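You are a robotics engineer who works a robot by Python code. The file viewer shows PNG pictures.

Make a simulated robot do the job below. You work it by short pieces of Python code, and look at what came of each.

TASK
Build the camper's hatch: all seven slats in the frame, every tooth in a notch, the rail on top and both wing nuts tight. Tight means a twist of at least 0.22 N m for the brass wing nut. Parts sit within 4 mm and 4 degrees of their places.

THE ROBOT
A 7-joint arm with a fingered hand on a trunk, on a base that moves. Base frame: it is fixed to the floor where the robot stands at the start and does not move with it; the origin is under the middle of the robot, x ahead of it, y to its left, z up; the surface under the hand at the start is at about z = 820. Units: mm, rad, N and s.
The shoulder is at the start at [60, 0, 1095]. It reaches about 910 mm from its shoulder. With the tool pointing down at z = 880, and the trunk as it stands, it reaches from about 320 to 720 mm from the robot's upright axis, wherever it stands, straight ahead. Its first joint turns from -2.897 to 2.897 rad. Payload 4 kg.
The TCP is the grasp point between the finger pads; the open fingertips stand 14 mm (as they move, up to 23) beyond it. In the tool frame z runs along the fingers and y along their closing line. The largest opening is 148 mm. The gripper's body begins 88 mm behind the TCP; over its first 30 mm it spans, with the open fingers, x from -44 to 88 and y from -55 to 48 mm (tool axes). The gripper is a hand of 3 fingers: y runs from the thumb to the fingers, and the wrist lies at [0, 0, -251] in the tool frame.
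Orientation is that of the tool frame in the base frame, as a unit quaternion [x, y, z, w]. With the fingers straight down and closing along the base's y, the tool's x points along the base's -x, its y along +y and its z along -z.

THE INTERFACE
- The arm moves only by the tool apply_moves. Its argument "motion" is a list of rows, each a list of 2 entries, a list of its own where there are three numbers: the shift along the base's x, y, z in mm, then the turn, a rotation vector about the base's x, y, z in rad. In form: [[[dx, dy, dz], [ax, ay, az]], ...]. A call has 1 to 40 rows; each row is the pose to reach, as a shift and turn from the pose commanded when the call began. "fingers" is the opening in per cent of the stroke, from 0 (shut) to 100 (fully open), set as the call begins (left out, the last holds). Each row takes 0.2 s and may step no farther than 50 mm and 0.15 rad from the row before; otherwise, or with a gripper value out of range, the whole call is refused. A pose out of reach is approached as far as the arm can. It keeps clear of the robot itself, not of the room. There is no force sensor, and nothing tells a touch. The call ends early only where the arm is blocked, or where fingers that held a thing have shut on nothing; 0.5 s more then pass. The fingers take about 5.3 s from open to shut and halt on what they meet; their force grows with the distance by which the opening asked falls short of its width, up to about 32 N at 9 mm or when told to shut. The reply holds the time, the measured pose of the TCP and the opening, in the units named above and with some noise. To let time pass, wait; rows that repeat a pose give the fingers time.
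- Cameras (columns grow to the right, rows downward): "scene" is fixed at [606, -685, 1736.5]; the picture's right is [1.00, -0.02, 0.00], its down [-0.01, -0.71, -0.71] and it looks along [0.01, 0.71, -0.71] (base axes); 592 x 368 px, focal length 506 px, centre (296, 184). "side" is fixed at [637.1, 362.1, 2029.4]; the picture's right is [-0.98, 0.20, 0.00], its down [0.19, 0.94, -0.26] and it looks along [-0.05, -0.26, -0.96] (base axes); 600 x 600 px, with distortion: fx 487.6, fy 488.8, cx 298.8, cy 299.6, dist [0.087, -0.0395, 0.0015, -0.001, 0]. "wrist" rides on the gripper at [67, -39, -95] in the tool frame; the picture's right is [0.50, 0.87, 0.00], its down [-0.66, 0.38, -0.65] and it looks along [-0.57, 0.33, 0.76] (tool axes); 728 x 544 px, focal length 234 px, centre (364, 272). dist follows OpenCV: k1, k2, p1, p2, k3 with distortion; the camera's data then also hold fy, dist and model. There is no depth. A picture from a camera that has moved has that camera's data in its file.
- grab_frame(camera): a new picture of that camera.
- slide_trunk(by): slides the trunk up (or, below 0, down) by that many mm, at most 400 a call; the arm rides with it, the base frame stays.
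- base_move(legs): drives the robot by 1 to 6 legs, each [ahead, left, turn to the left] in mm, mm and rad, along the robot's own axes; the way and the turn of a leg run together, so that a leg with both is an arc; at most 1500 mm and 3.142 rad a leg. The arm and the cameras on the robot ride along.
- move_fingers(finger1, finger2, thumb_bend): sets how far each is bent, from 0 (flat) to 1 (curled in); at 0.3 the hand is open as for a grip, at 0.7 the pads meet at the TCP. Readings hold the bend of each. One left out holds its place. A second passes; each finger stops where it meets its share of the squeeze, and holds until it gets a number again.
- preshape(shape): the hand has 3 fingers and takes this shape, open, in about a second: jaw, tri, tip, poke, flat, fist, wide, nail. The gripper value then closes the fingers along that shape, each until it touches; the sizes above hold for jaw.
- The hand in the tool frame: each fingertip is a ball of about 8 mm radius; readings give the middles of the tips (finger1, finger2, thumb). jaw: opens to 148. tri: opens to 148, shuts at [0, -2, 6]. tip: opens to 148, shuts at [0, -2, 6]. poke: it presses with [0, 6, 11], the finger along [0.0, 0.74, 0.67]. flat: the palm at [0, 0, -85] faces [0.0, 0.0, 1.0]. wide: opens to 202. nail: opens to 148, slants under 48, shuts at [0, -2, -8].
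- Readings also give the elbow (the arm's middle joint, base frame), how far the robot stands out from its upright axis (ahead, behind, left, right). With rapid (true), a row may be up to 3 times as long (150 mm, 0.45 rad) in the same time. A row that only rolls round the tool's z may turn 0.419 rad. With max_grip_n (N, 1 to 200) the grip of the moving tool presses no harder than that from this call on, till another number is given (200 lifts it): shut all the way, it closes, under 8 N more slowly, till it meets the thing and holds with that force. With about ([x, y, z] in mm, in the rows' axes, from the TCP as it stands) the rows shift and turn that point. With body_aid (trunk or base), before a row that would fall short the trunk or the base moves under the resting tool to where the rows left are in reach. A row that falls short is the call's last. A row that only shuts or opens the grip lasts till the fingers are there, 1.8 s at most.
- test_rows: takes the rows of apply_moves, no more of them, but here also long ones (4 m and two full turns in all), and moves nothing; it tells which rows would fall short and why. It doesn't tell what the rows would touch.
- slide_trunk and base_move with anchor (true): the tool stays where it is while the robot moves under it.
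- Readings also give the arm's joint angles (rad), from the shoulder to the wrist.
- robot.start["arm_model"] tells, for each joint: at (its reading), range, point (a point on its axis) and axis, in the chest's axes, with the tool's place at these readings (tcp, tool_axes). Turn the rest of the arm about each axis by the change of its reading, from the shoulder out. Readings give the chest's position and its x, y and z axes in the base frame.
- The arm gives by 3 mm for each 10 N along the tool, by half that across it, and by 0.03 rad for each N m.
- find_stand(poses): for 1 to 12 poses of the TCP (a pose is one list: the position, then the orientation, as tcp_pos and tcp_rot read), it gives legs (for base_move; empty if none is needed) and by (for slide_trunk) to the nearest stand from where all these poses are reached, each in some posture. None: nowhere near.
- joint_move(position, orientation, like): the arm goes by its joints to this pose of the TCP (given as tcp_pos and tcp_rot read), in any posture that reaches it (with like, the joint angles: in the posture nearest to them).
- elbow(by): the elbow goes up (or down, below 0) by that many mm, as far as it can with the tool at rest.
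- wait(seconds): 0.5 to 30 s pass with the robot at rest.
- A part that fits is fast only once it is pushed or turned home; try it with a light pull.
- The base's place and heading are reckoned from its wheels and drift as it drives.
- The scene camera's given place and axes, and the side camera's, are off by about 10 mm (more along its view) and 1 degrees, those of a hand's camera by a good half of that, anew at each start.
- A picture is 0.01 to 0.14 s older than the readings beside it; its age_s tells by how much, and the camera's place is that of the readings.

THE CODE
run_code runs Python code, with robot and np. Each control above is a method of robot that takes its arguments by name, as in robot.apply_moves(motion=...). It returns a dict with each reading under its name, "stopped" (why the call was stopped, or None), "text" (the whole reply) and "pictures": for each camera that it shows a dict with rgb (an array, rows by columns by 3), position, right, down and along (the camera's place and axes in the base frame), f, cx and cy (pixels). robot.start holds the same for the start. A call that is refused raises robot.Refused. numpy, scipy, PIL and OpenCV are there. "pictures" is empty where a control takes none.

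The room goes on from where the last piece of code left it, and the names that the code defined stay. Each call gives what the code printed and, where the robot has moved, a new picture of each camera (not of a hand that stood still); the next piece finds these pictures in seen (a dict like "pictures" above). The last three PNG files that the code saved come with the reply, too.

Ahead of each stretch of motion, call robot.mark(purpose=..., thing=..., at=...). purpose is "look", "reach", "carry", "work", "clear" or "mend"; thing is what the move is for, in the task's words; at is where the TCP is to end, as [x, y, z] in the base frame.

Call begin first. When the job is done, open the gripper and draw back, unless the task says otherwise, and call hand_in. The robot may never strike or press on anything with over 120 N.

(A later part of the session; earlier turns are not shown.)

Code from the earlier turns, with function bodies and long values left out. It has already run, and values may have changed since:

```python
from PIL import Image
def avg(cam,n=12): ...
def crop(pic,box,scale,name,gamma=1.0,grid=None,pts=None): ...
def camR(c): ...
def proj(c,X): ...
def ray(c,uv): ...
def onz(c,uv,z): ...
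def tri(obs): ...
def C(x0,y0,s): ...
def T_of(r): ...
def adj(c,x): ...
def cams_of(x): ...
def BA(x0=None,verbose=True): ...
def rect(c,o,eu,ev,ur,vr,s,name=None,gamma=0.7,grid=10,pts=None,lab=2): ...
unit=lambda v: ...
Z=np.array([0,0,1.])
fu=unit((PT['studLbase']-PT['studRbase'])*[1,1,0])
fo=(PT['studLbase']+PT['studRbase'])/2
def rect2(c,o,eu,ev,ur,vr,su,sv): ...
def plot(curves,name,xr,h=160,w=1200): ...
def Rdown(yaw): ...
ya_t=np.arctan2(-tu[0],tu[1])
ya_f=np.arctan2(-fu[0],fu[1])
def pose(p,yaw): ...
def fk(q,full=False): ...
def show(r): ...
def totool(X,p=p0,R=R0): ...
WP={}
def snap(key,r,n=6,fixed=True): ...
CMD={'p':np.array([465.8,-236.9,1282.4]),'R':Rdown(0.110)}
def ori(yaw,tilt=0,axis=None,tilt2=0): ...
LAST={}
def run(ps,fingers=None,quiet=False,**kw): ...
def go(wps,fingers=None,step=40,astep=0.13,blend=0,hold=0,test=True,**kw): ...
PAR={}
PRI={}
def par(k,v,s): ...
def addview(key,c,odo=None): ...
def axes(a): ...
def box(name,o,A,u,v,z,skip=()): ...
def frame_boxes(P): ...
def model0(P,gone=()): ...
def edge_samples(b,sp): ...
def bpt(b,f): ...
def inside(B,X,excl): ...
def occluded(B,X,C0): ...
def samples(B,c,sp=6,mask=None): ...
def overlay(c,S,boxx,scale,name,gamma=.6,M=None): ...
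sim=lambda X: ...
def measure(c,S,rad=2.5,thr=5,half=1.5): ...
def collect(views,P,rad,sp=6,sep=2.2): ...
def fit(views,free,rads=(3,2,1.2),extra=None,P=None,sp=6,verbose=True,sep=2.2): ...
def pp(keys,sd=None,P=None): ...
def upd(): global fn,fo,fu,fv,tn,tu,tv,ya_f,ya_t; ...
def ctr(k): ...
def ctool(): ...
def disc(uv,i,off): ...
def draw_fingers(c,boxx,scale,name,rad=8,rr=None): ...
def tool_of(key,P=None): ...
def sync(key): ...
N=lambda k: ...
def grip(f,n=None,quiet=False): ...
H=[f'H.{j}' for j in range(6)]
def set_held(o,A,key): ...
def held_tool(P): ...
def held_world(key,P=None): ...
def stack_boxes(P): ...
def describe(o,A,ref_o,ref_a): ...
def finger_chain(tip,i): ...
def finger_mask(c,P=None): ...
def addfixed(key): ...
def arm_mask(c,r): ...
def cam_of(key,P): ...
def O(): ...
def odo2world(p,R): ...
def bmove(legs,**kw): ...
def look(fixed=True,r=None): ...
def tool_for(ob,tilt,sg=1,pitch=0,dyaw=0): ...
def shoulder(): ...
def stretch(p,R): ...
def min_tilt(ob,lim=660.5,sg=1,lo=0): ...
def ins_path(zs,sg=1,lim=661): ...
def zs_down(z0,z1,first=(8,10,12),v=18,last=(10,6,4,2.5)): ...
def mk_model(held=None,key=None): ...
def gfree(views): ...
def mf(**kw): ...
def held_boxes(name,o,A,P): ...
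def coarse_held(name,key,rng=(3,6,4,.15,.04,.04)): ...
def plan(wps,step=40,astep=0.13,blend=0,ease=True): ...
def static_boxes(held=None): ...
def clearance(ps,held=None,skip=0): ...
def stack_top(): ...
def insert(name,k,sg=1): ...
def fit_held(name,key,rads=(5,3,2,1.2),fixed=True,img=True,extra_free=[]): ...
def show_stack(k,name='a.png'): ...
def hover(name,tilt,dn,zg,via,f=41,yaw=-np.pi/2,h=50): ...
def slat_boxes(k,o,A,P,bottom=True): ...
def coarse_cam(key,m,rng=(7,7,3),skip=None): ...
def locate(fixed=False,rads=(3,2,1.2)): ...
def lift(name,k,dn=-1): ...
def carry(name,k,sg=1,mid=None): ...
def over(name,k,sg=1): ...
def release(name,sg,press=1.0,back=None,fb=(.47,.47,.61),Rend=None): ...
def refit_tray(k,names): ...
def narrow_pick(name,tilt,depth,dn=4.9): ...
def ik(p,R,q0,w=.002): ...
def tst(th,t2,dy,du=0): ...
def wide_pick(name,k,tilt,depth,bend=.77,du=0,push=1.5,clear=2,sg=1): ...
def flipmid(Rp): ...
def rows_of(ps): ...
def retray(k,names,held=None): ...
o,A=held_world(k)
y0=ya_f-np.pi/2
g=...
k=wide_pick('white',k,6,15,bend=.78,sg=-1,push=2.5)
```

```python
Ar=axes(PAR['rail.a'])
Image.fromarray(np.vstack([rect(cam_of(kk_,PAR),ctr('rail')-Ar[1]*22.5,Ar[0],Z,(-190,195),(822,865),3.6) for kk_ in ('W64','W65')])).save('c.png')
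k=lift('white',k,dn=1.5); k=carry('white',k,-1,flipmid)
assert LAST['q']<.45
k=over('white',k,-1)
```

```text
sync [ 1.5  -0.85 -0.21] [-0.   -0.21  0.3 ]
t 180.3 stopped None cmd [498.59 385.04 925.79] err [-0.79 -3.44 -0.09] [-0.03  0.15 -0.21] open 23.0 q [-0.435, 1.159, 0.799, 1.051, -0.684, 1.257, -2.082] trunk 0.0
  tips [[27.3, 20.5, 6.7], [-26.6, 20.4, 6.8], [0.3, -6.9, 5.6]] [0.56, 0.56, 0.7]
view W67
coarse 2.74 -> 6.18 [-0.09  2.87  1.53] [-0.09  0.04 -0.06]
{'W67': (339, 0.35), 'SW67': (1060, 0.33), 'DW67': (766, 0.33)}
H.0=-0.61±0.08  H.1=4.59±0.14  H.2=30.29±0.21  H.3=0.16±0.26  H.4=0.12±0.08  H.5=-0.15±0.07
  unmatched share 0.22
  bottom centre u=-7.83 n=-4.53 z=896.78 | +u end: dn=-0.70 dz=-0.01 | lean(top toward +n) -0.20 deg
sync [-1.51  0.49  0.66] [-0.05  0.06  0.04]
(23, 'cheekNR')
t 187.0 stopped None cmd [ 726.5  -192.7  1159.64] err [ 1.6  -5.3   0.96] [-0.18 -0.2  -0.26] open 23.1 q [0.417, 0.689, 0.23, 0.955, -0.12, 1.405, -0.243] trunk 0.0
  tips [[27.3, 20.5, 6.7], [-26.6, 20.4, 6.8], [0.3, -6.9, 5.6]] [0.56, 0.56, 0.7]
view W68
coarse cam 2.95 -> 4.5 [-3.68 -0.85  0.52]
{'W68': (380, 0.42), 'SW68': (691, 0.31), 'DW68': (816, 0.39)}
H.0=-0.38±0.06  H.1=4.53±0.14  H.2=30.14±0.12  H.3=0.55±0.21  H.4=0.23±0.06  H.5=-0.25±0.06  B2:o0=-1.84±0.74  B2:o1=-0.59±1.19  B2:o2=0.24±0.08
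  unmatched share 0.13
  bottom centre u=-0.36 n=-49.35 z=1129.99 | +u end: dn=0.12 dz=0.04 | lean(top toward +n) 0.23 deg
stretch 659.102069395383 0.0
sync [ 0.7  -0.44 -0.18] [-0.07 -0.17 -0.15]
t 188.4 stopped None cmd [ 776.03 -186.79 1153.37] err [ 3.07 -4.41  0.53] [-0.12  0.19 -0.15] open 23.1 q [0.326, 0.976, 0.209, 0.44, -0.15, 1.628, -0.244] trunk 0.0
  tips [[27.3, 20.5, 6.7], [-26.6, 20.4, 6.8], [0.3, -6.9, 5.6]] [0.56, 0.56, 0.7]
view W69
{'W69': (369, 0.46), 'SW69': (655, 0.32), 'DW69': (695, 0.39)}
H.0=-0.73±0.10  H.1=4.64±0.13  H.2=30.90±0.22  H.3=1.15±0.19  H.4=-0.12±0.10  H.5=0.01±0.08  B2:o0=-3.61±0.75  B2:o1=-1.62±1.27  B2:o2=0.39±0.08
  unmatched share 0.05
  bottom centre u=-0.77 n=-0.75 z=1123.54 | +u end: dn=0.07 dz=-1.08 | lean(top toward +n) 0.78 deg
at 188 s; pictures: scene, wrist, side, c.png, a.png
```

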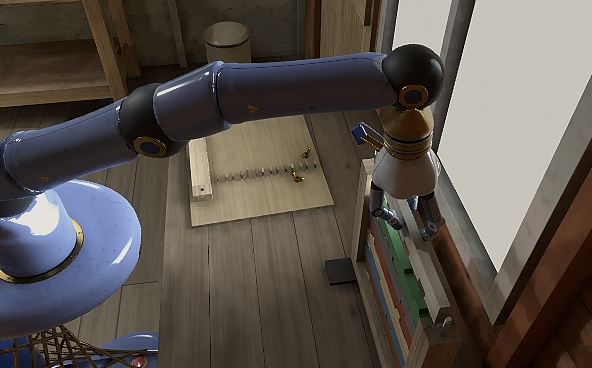

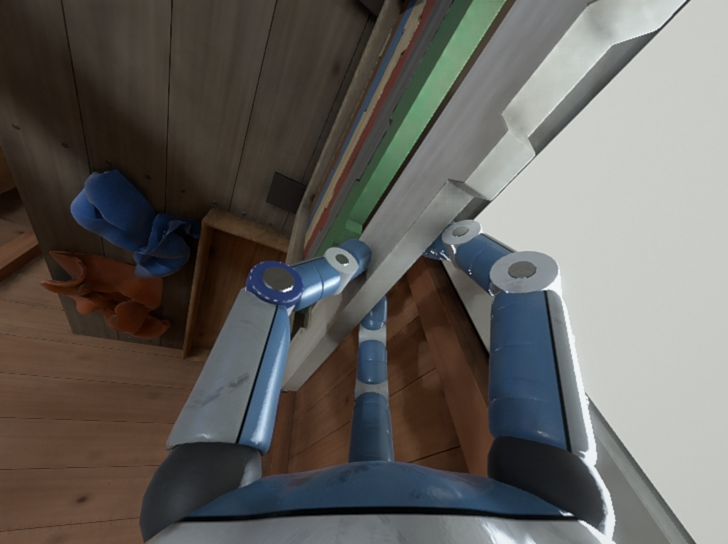

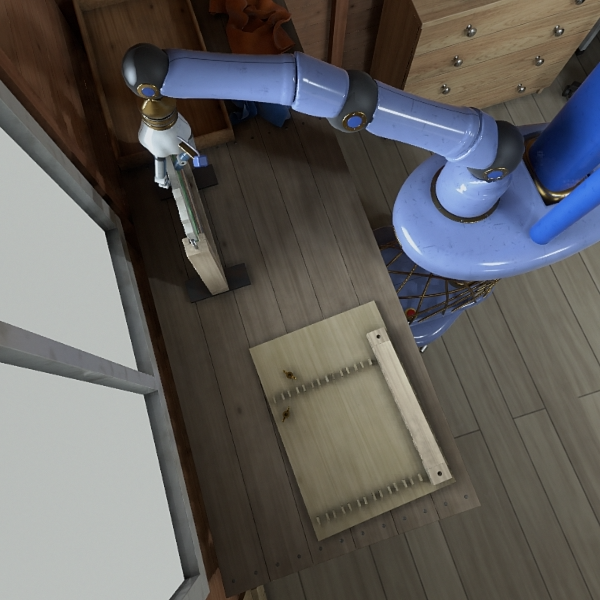

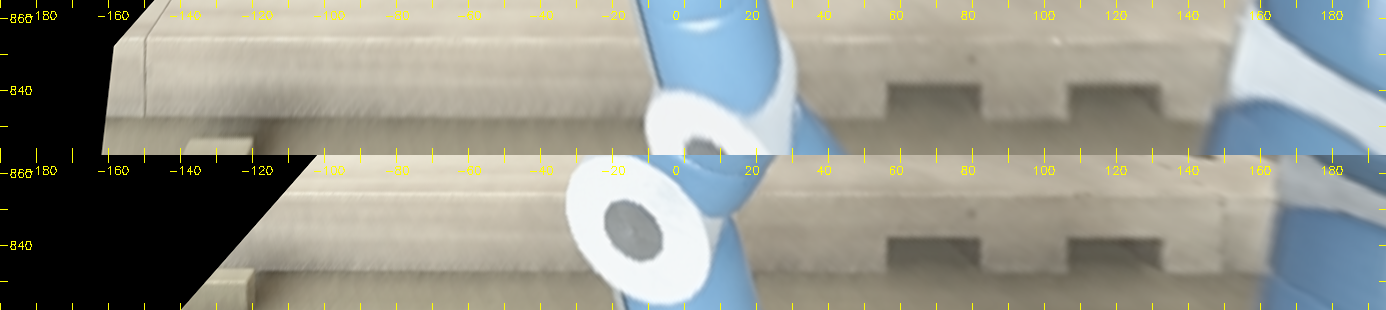

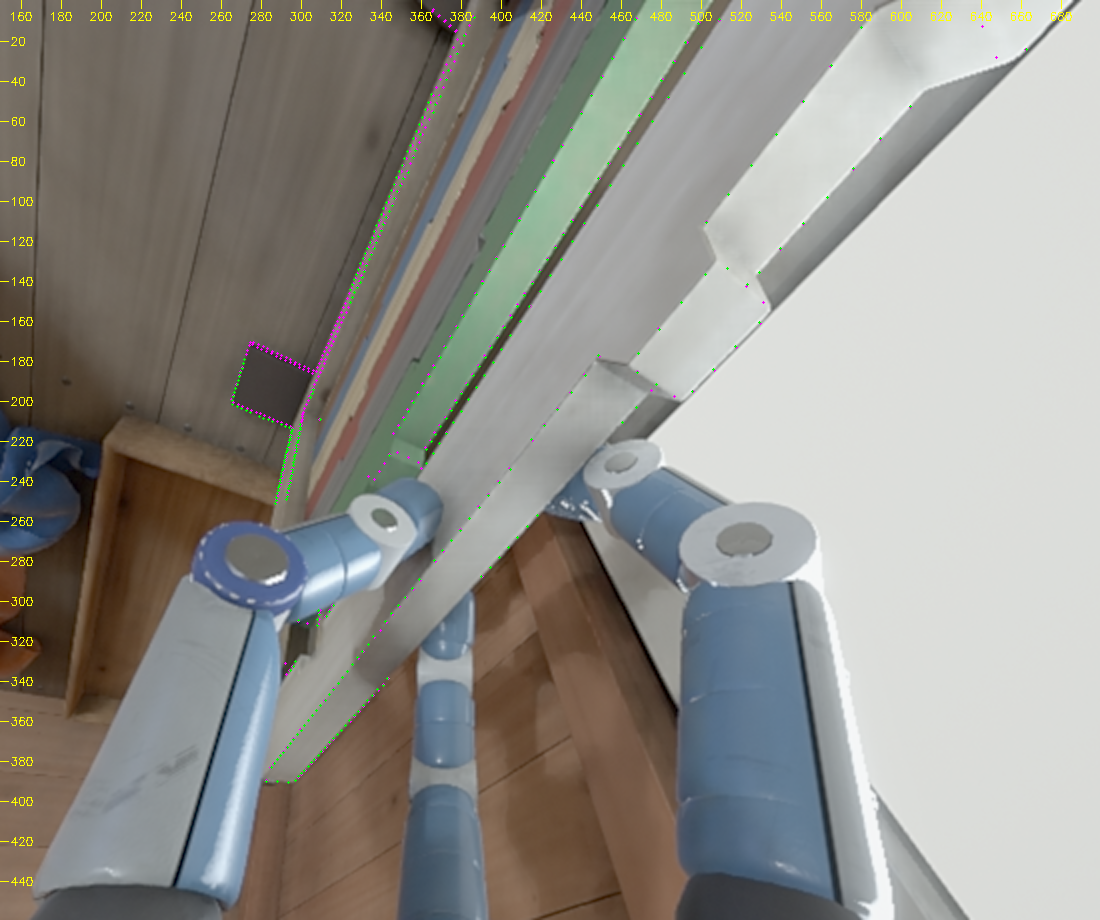

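```python
retray(k,['tray','rail'],'white')
k=insert('white',k,-1)
o,A=held_world(k); assert abs(o[2]-stack_top())<3.5
k=release('white',-1,0.5)
```

```text
{'SW69': (437, 0.33), 'DW69': (425, 0.3)}
{'tray.x': 0.8, 'tray.y': 0.43, 'tray.a': -0.11, 'rail.x': -0.9, 'rail.y': -0.08, 'rail.a': 0.14}
sync [-0.8  -0.51  0.38] [-0.1   0.16  0.27]
t 189.9 stopped None cmd [ 775.5  -186.71 1130.1 ] err [ 2.5  -4.49 -0.8 ] [ 0.19 -0.17 -0.33] open 23.0 q [0.356, 0.902, 0.218, 0.66, -0.134, 1.47, -0.234] trunk 0.0
  tips [[27.3, 20.5, 6.7], [-26.6, 20.4, 6.8], [0.0, -6.6, 5.7]] [0.56, 0.56, 0.7]
view W70
{'W70': (272, 0.49), 'SW70': (631, 0.36), 'DW70': (604, 0.27)}
H.0=-1.87±1.08  H.1=5.37±0.23  H.2=31.27±0.50  H.3=0.86±0.37  H.4=1.44±0.39  H.5=0.91±0.16  B2:o0=-2.25±0.79  B2:o1=1.04±1.48  B2:o2=0.31±0.09
  unmatched share 0.73
  bottom centre u=1.30 n=0.87 z=1098.79 | +u end: dn=2.37 dz=4.75 | lean(top toward +n) -0.58 deg
Traceback (most recent call last):
  File "code75", line 3, in <module>
    k=insert('white',k,-1)
  File "code43", line 9, in insert
    if abs(o[2]-zs[-1])>2.5 or abs(h1[2]-h0[2])>2 or abs(h1[4]-h0[4])>.02 or LAST['q']>.6: raise RuntimeError('check entry')
                                                                                           ^^^^^^^^^^^^^^^^^^^^^^^^^^^^^^^^^
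RuntimeError: check entry
at 190 s; pictures: scene, wrist, side, a.png
```

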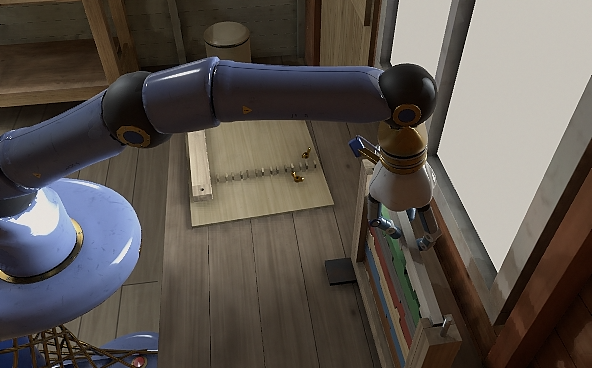

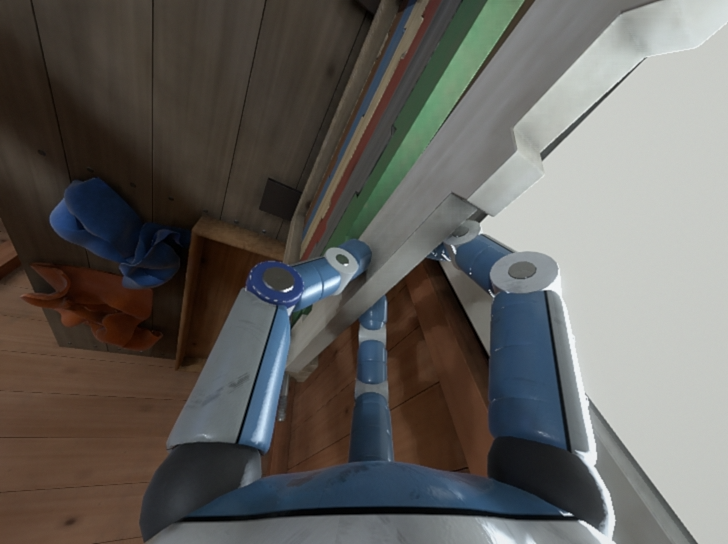

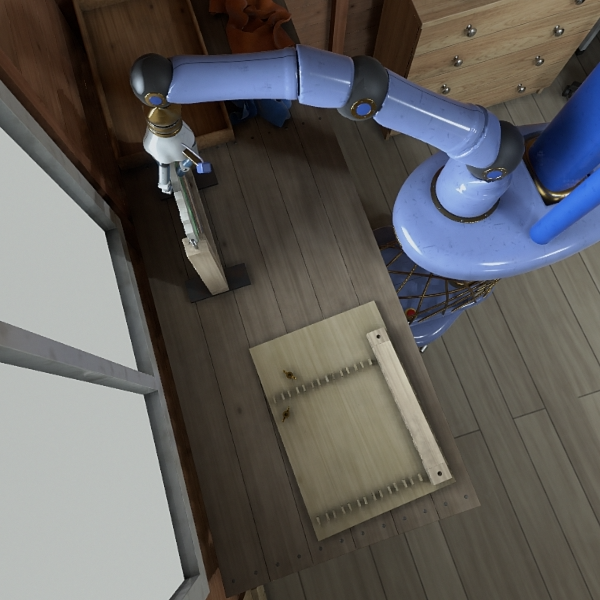

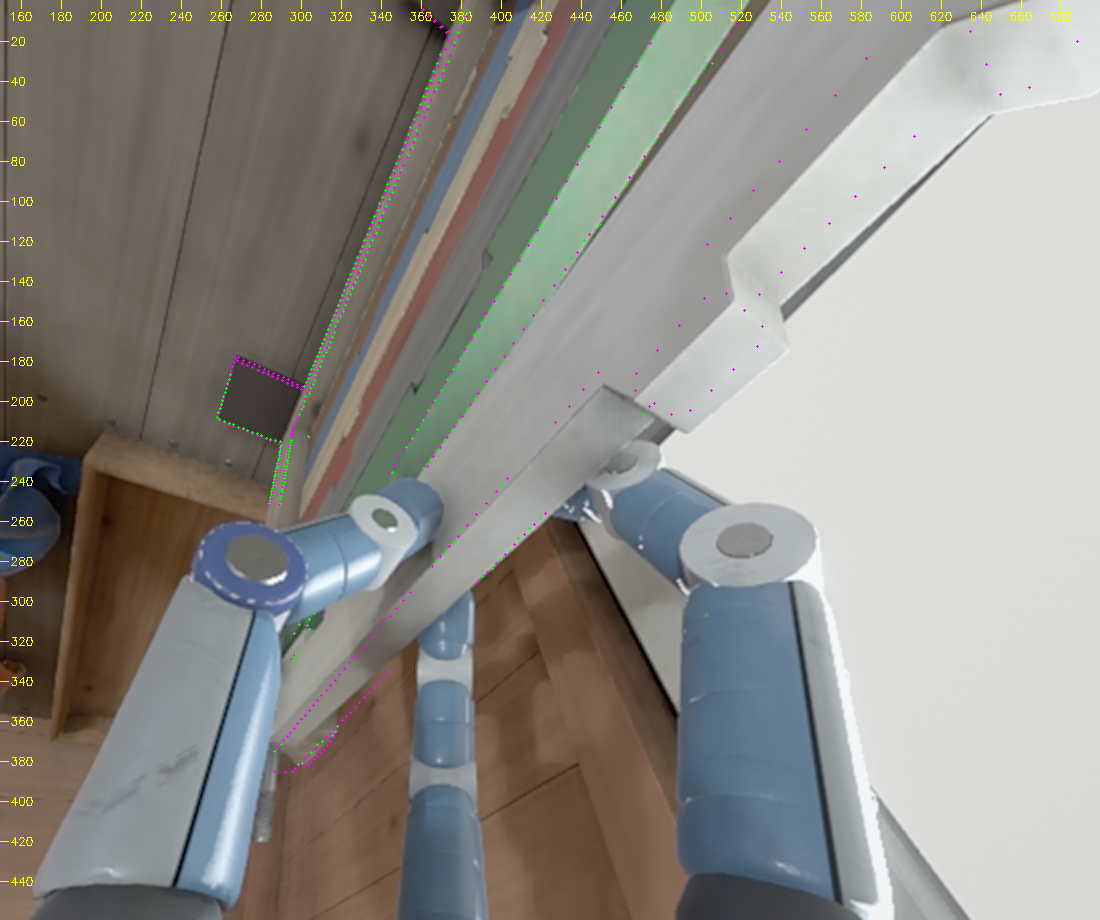

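```python
from PIL import Image
k=look()
Image.fromarray(WP[k]['rgb']).resize((1456,1088),Image.LANCZOS).save('a.png')
addfixed(k)
for nm,png in (('S','b.png'),('D','c.png')):
    c=cam_of(nm+k,PAR); uv=proj(c,np.array([fo+Z*1100]))[0]; print(uv)
    x,y=int(uv[0]),int(uv[1])
    crop(WP[k][nm],(max(0,x-110),max(0,y-110),x+110,y+110),5,png)
```

```text
view W71
[401.93 243.26]
[176.26 179.74]
at 190 s; pictures: a.png, b.png, c.png
```

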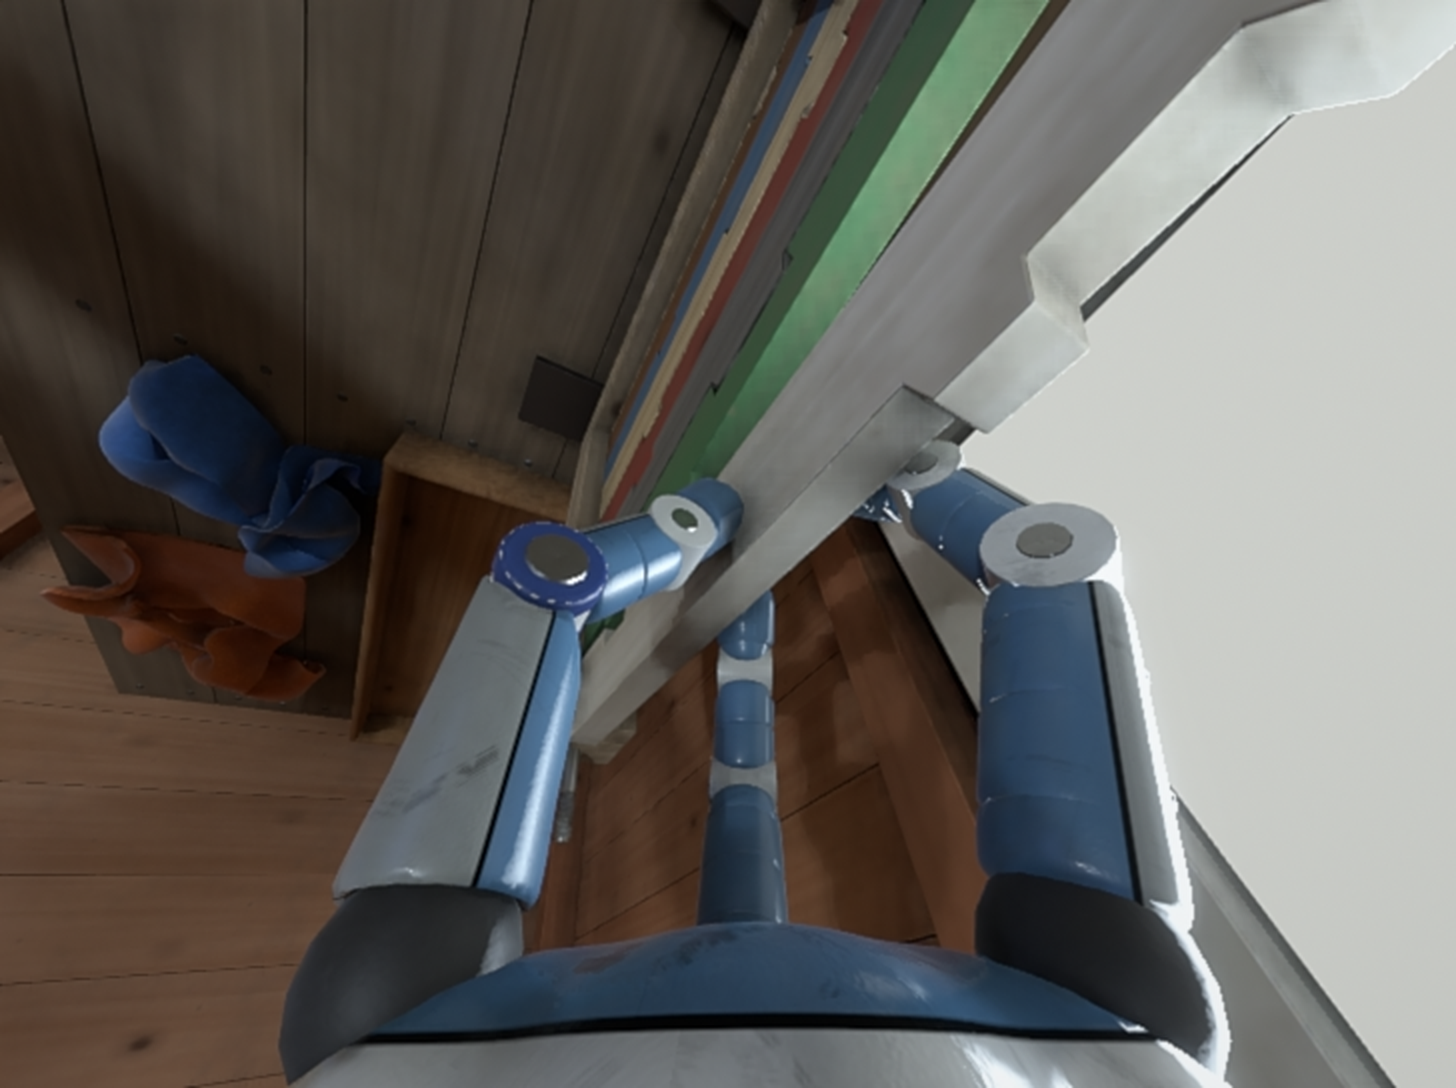

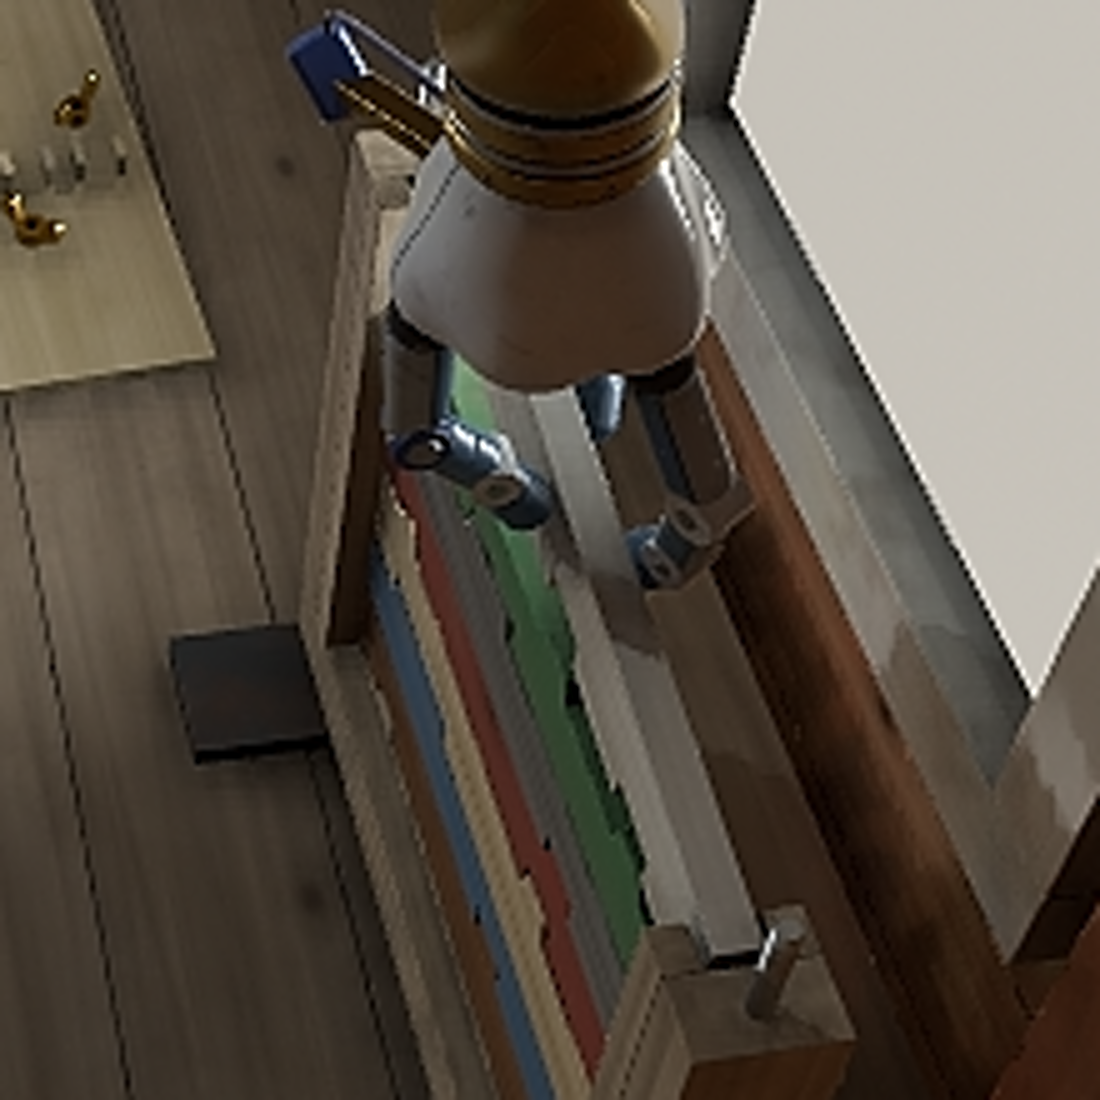

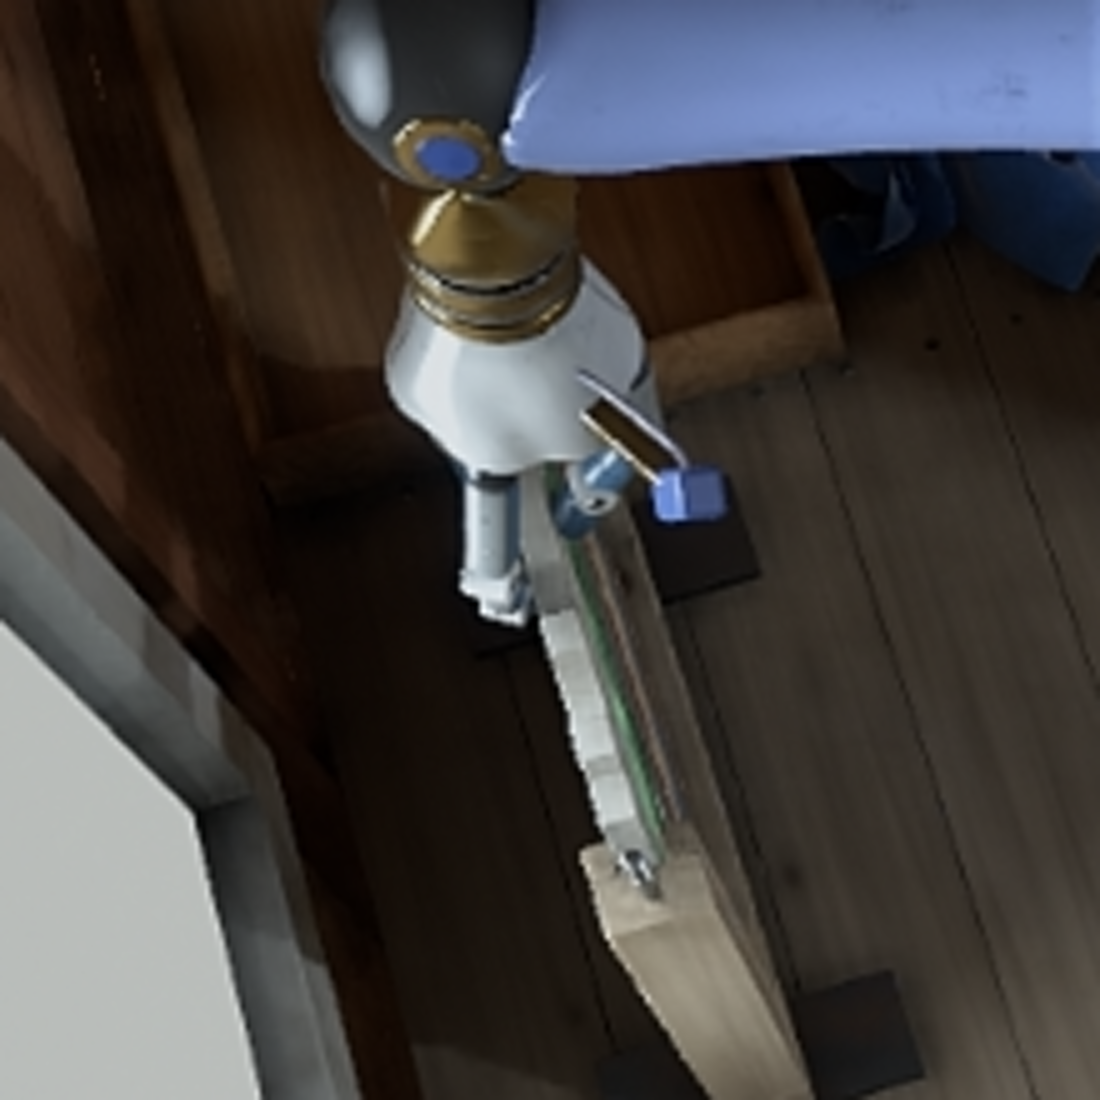

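```python
p,R=tool_of(k); print(p,CMD['p'])
pp(H+O())
for kk,v in zip(H,[-.73,4.64,30.9,np.radians(1.15),0.11,0]): PAR[kk]=v; PRI[kk]=(v,PRI[kk][1])
describe(*held_world(k),fo,ya_f)
coarse_held('white',k,(4,3,3,.08,.08,.04))
describe(*held_world(k),fo,ya_f)
fit_held('white',k,extra_free=O())
describe(*held_world(k),fo,ya_f)
p,R=tool_of(k); print(p,CMD['p'])
```

```text
[ 775.16 -184.47 1130.84] [ 775.5  -186.71 1130.1 ]
H.0=-1.87  H.1=5.37  H.2=31.27  H.3=0.86  H.4=1.44  H.5=0.91  B2:o0=-2.25  B2:o1=1.04  B2:o2=0.31
  bottom centre u=2.30 n=0.06 z=1100.78 | +u end: dn=-1.55 dz=17.29 | lean(top toward +n) -0.19 deg
coarse 3.58 -> 4.87 [ 2.73  0.13 -0.31] [ 0.01 -0.09  0.88]
  bottom centre u=5.03 n=0.17 z=1101.12 | +u end: dn=0.82 dz=17.33 | lean(top toward +n) -0.23 deg
{'W71': (364, 0.44), 'SW71': (621, 0.32), 'DW71': (624, 0.27)}
H.0=2.11±0.09  H.1=4.75±0.13  H.2=30.41±0.19  H.3=1.33±0.18  H.4=6.36±0.09  H.5=0.73±0.07  B2:o0=-2.22±0.74  B2:o1=-2.33±1.22  B2:o2=0.45±0.08
  unmatched share 0.11
  bottom centre u=3.75 n=0.27 z=1100.84 | +u end: dn=0.01 dz=17.84 | lean(top toward +n) -0.01 deg
[ 775.52 -185.88 1130.39] [ 775.5  -186.71 1130.1 ]
at 190 s; pictures: a.png
```

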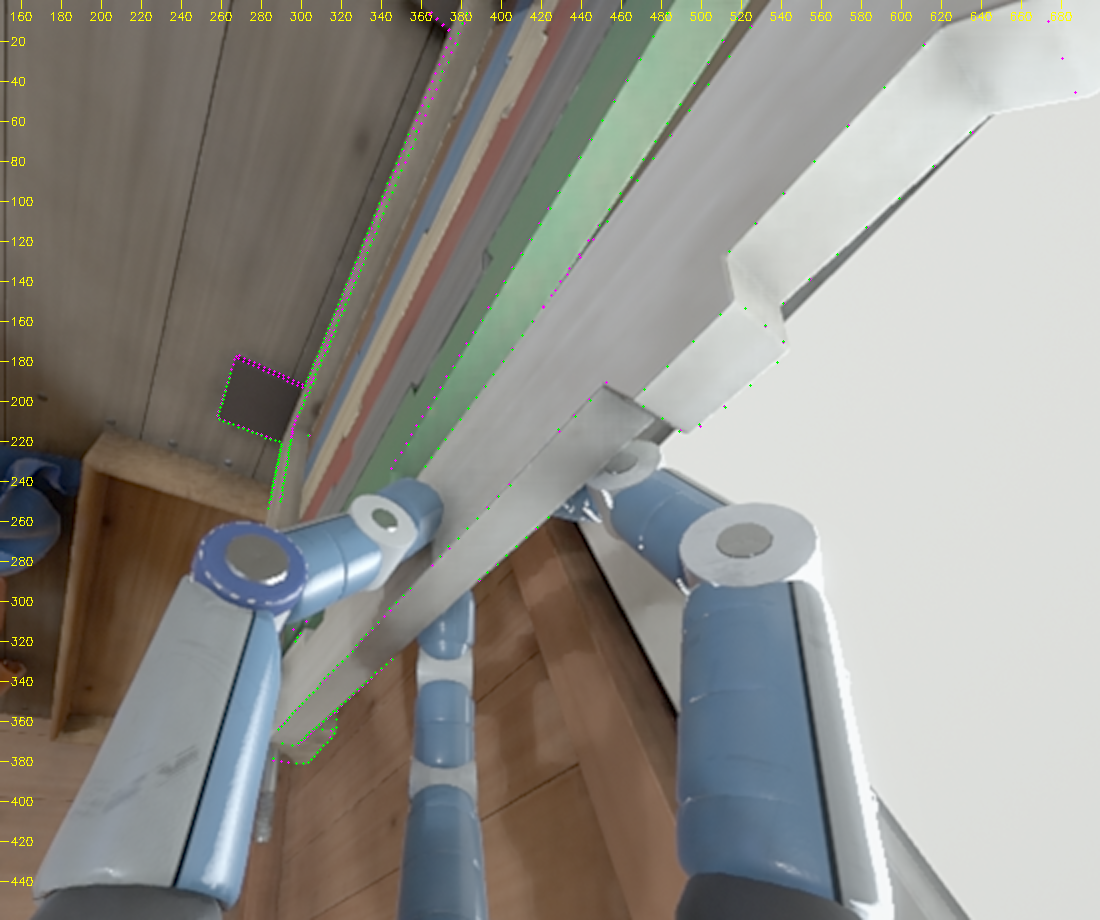

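```python
sync(k)
wp=[(3.75,1104.5,5.8),(3.2,1110,4.0),(2.0,1115,2.5),(0.3,1117.3,1.7),(-0.7,1117.3,1.6),(-0.8,1115.8,1.3),(-0.8,1114,1.0),(-0.6,1112,.6),(-0.4,1109,.2),(-0.3,1106,0)]
ps=[]
for u,z,pt in wp:
    t=min_tilt(fo+Z*z,661,-1)
    ps.append(tool_for(fo+Z*z+fu*u,t,-1,pt)); print(z,round(t,2),ps[-1][0],round(stretch(*ps[-1]),1))
print(robot.test_rows(motion=rows_of(ps))['text'])
```

```text
sync [0.02 0.83 0.29] [ 0.21 -0.2  -0.03]
1104.5 0.0 [ 775.2  -185.46 1134.08] 647.2
1110 0.0 [ 775.16 -185.08 1139.63] 647.1
1115 0.0 [ 775.21 -185.5  1144.65] 647.3
1117.3 0.0 [ 775.37 -186.78 1146.95] 647.5
1117.3 0.0 [ 775.48 -187.72 1146.95] 647.7
1115.8 0.0 [ 775.48 -187.67 1145.45] 646.7
1114 0.0 [ 775.46 -187.51 1143.64] 645.7
1112 0.0 [ 775.41 -187.11 1141.64] 644.4
1109 0.0 [ 775.36 -186.7  1138.63] 642.8
1106 0.0 [ 775.33 -186.5  1135.63] 641.4
every row is in reach
fingertips at the last pose, as now bent (base frame): [[795.0, -161.0, 1127.0], [801.0, -215.0, 1133.0], [772.0, -191.0, 1128.0]]
at 190 s; pictures: scene, wrist, side
```

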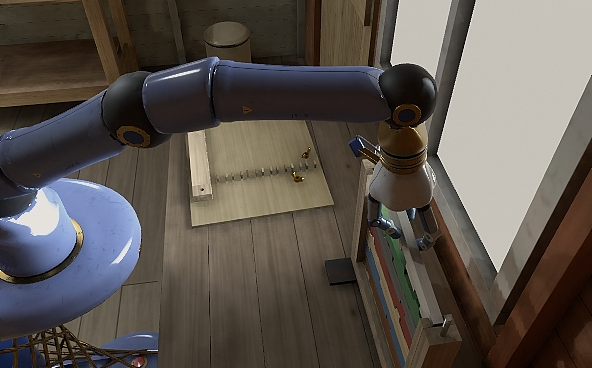

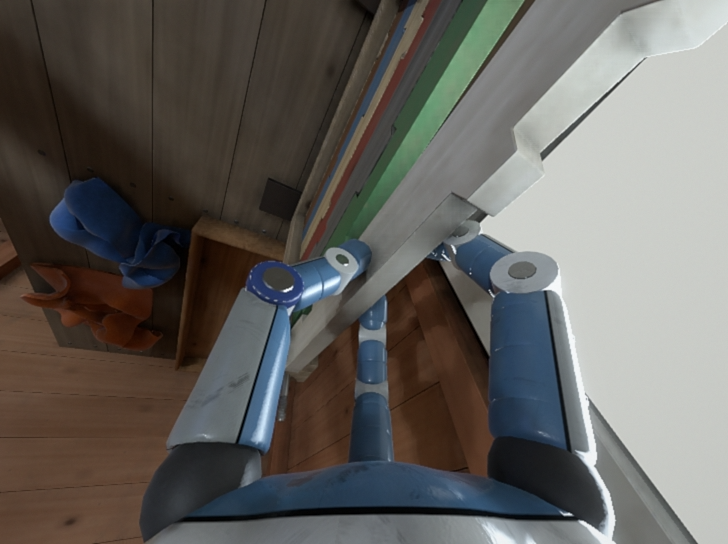

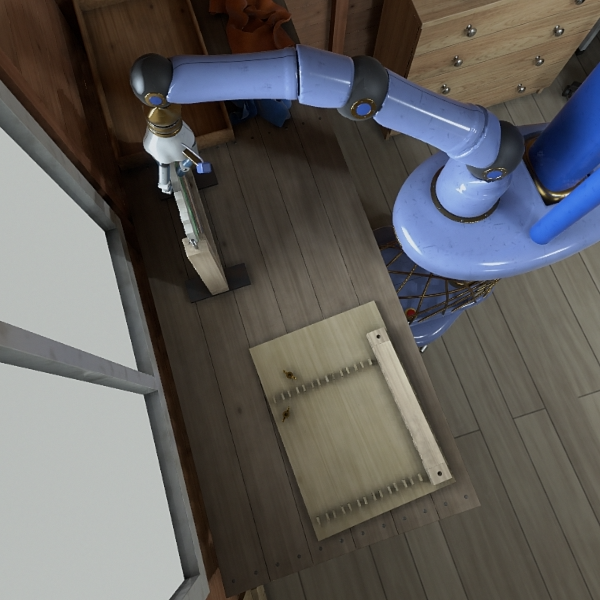

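```python
robot.mark(purpose="mend",thing="white slat",at=[float(x) for x in tool_for(fo+Z*stack_top(),0,-1)[0]])
run(ps[:5]); k=look(); fit_held('white',k,rads=(5,3,1.2),extra_free=O()); describe(*held_world(k),fo,ya_f)
```

```text
t 191.1 stopped None cmd [ 775.48 -187.72 1146.95] err [ 3.72 -4.68 -0.65] [-0.17 -0.14 -0.7 ] open 23.0 q [0.309, 0.874, 0.18, 0.66, -0.194, 1.473, -0.213] trunk 0.0
  tips [[27.3, 20.5, 6.7], [-26.6, 20.4, 6.8], [0.0, -6.6, 5.7]] [0.56, 0.56, 0.7]
view W72
{'W72': (399, 0.43), 'SW72': (717, 0.34), 'DW72': (623, 0.27)}
H.0=1.63±0.09  H.1=4.89±0.13  H.2=30.22±0.21  H.3=0.50±0.18  H.4=5.06±0.09  H.5=0.35±0.07  B2:o0=-1.48±0.75  B2:o1=-1.17±1.26  B2:o2=0.35±0.08
  unmatched share 0.03
  bottom centre u=-0.82 n=0.98 z=1116.50 | +u end: dn=-0.36 dz=0.10 | lean(top toward +n) -0.89 deg
at 191 s; pictures: scene, wrist, side, a.png
```

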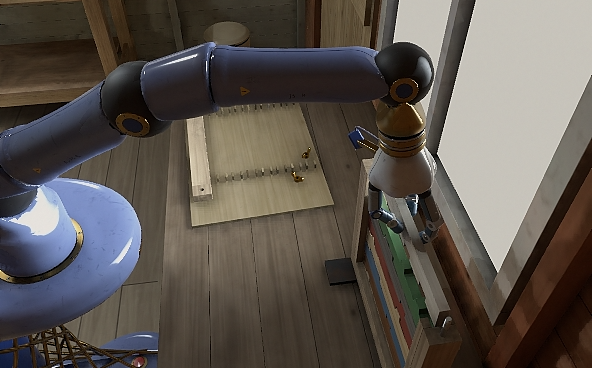

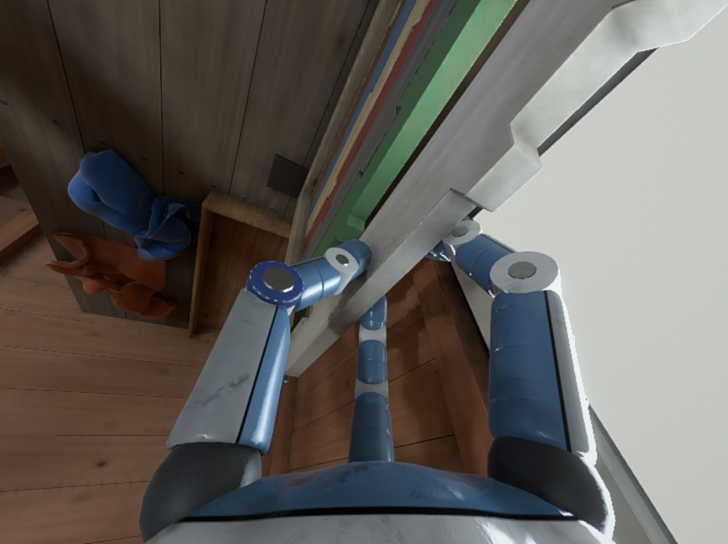

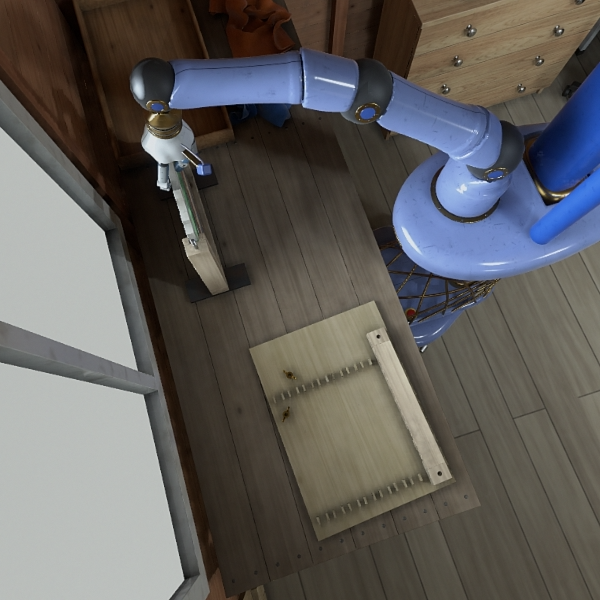

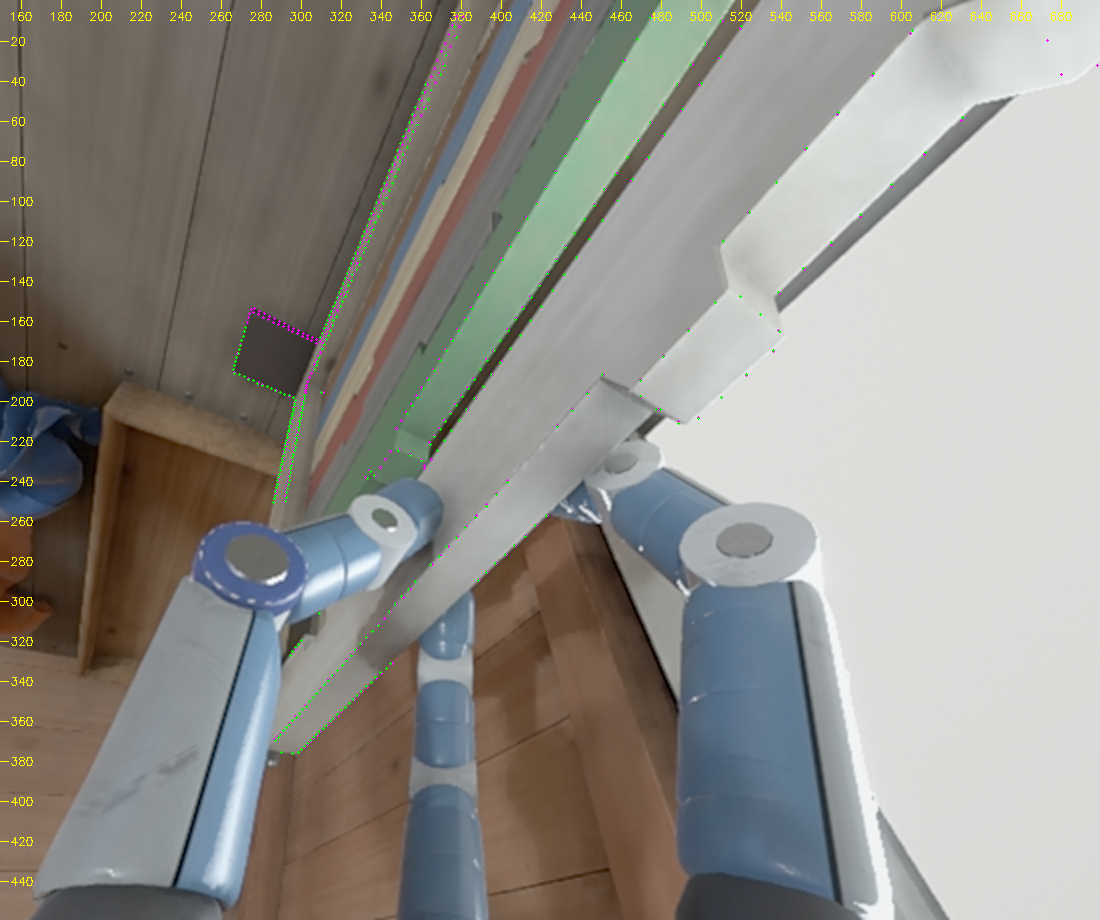

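```python
sync(k); h0=np.array([PAR[x] for x in H])
robot.mark(purpose="carry",thing="white slat",at=[float(x) for x in tool_for(fo+Z*stack_top(),0,-1)[0]])
ps=[tool_for(fo+Z*z+fu*u,0,-1) for z,u in [(1114,-.7),(1110,-.6),(1105,-.5),(1100,-.4)]]
run(ps); k=look(); fit_held('white',k,rads=(5,3,1.2),extra_free=O()); o,A=held_world(k); describe(o,A,fo,ya_f)
h1=np.array([PAR[x] for x in H])
if abs(o[2]-1100)>2.5 or abs(h1[2]-h0[2])>2 or abs(h1[4]-h0[4])>.02 or LAST['q']>.6: raise RuntimeError('check entry')
sync(k); ps=[tool_for(fo+Z*z-fu*.3,0,-1) for z in zs_down(1100,stack_top()-.2,v=20)]; assert 'every row' in robot.test_rows(motion=rows_of(ps))['text']
run(ps); k=look(); fit_held('white',k,rads=(5,3,1.2),extra_free=O()); describe(*held_world(k),fo,ya_f); print('seat at',stack_top())
```

```text
sync [ 0.76  0.58 -1.06] [-0.22 -0.09 -0.14]
t 192.2 stopped None cmd [ 775.67 -186.75 1129.51] err [ 1.53 -4.55 -0.61] [ 0.03  0.12 -0.32] open 23.0 q [0.309, 0.881, 0.176, 0.696, -0.194, 1.447, -0.208] trunk 0.0
  tips [[27.3, 20.5, 6.7], [-26.6, 20.4, 6.8], [0.0, -6.6, 5.7]] [0.56, 0.56, 0.7]
view W73
{'W73': (354, 0.44), 'SW73': (674, 0.32), 'DW73': (604, 0.28)}
H.0=1.50±0.09  H.1=5.13±0.13  H.2=30.58±0.20  H.3=0.45±0.18  H.4=4.90±0.09  H.5=0.39±0.07  B2:o0=-3.71±0.76  B2:o1=-3.20±1.32  B2:o2=0.45±0.09
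  unmatched share 0.04
  bottom centre u=-0.72 n=-0.68 z=1099.89 | +u end: dn=-0.39 dz=0.06 | lean(top toward +n) 0.02 deg
sync [-0.87 -0.39  0.22] [0.16 0.1  0.2 ]
t 193.6 stopped None cmd [ 775.41 -186.61 1105.41] err [ 1.29 -4.79  1.89] [-0.09 -0.11 -0.46] open 22.9 q [0.314, 0.871, 0.173, 0.787, -0.194, 1.367, -0.197] trunk 0.0
  tips [[27.3, 20.5, 6.7], [-26.6, 20.4, 6.8], [0.0, -6.6, 5.7]] [0.56, 0.56, 0.7]
view W74
{'W74': (299, 0.44), 'SW74': (605, 0.3), 'DW74': (604, 0.25)}
H.0=1.69±0.16  H.1=4.49±0.33  H.2=30.14±0.33  H.3=1.31±0.35  H.4=4.99±0.19  H.5=0.10±0.12  B2:o0=-1.11±0.83  B2:o1=-0.53±1.44  B2:o2=0.31±0.09
  unmatched share 0.3
  bottom centre u=-0.36 n=-0.49 z=1077.46 | +u end: dn=-0.25 dz=-0.04 | lean(top toward +n) 0.85 deg
seat at 1075.7708453197365
at 194 s; pictures: scene, wrist, side, a.png
```

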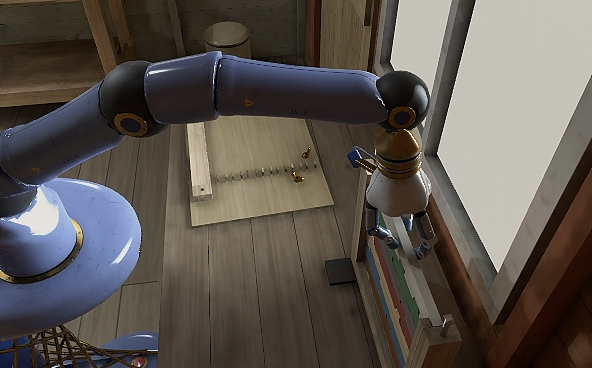

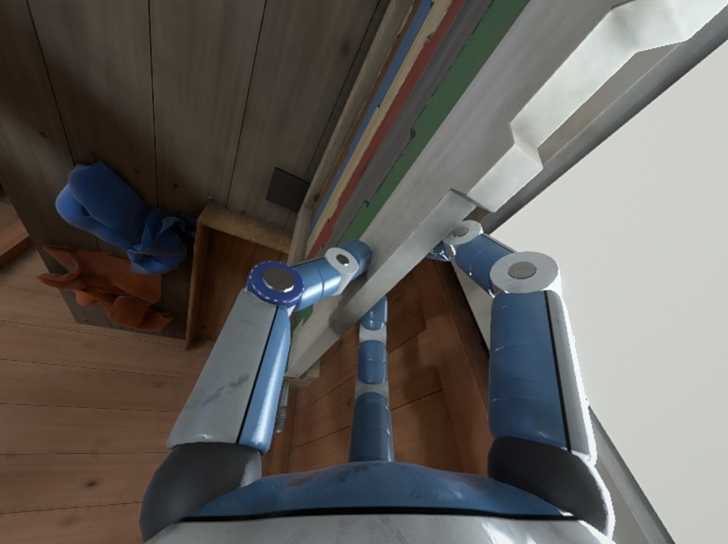

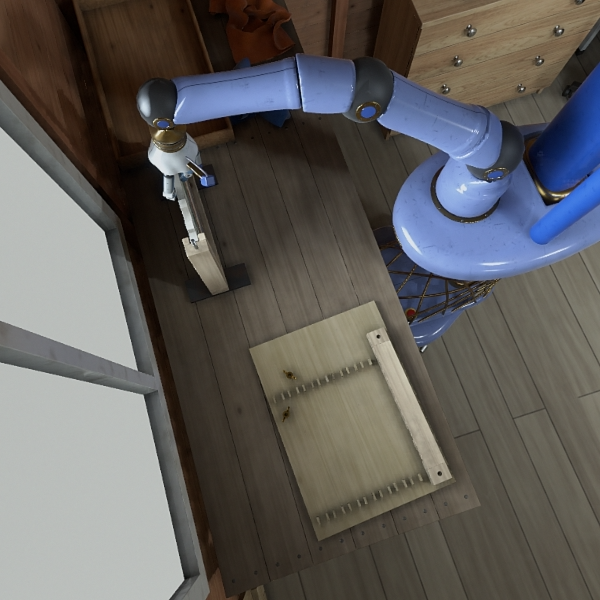

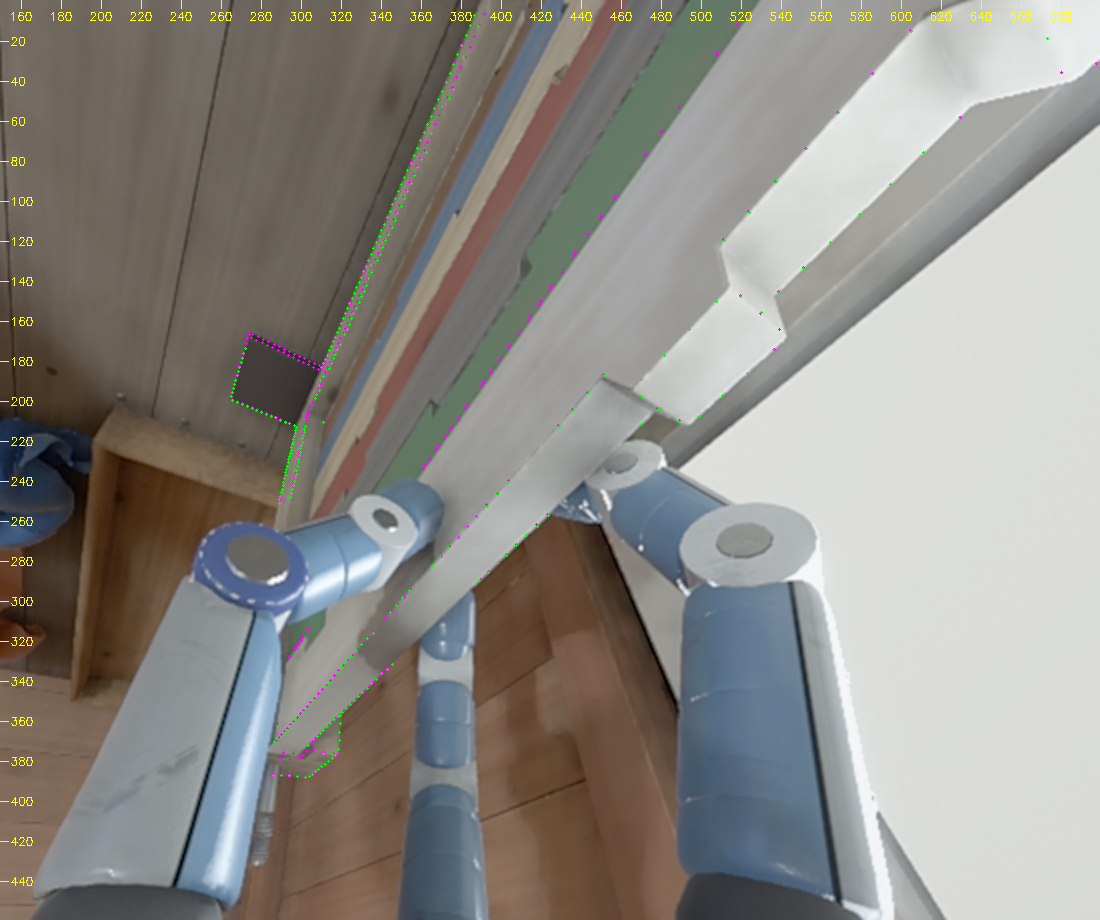

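```python
print(ya_f,ya_t)
k=release('white',-1,0,Rend=ori(ya_f-np.pi/2,0)) if False else None
print(CMD['R'].as_matrix(), ori(ya_f-np.pi/2).as_matrix())
```

```text
0.12202996561815273 0.17904406183139468
[[-0.12  0.99  0.12]
 [ 0.99  0.13 -0.07]
 [-0.08  0.11 -0.99]] [[-0.12  0.99  0.  ]
 [ 0.99  0.12  0.  ]
 [ 0.    0.   -1.  ]]
at 194 s; pictures: none, as the robot has not moved
```

```python
k=release('white',-1,0,Rend=ori(ya_f-np.pi/2,4))
```

```text
t 194.6 None 51.0 [0.47, 0.47, 0.61] [[43.2, 26.3, 5.9], [-43.3, 26.1, 6.5], [0.1, -25.0, 5.9]]
t 196.8 stopped None cmd [ 647.48 -182.81 1150.41] err [ 3.22 -3.79  1.19] [-0.06 -0.06 -0.58] open 51.5 q [0.487, 0.436, 0.258, 1.396, -0.098, 1.255, -0.236] trunk 0.0
  tips [[43.9, 25.3, 6.0], [-44.3, 25.0, 6.2], [0.1, -25.0, 5.9]] [0.47, 0.47, 0.61]
view W75
coarse cam 3.71 -> 4.4 [-0.65 -1.21 -1.99]
{'W75': (425, 0.4), 'SW75': (708, 0.46), 'DW75': (758, 0.32)}
B2:o0=-1.35±0.76  B2:o1=-1.61±1.21  B2:o2=0.29±0.08
at 197 s; pictures: scene, wrist, side, a.png
```

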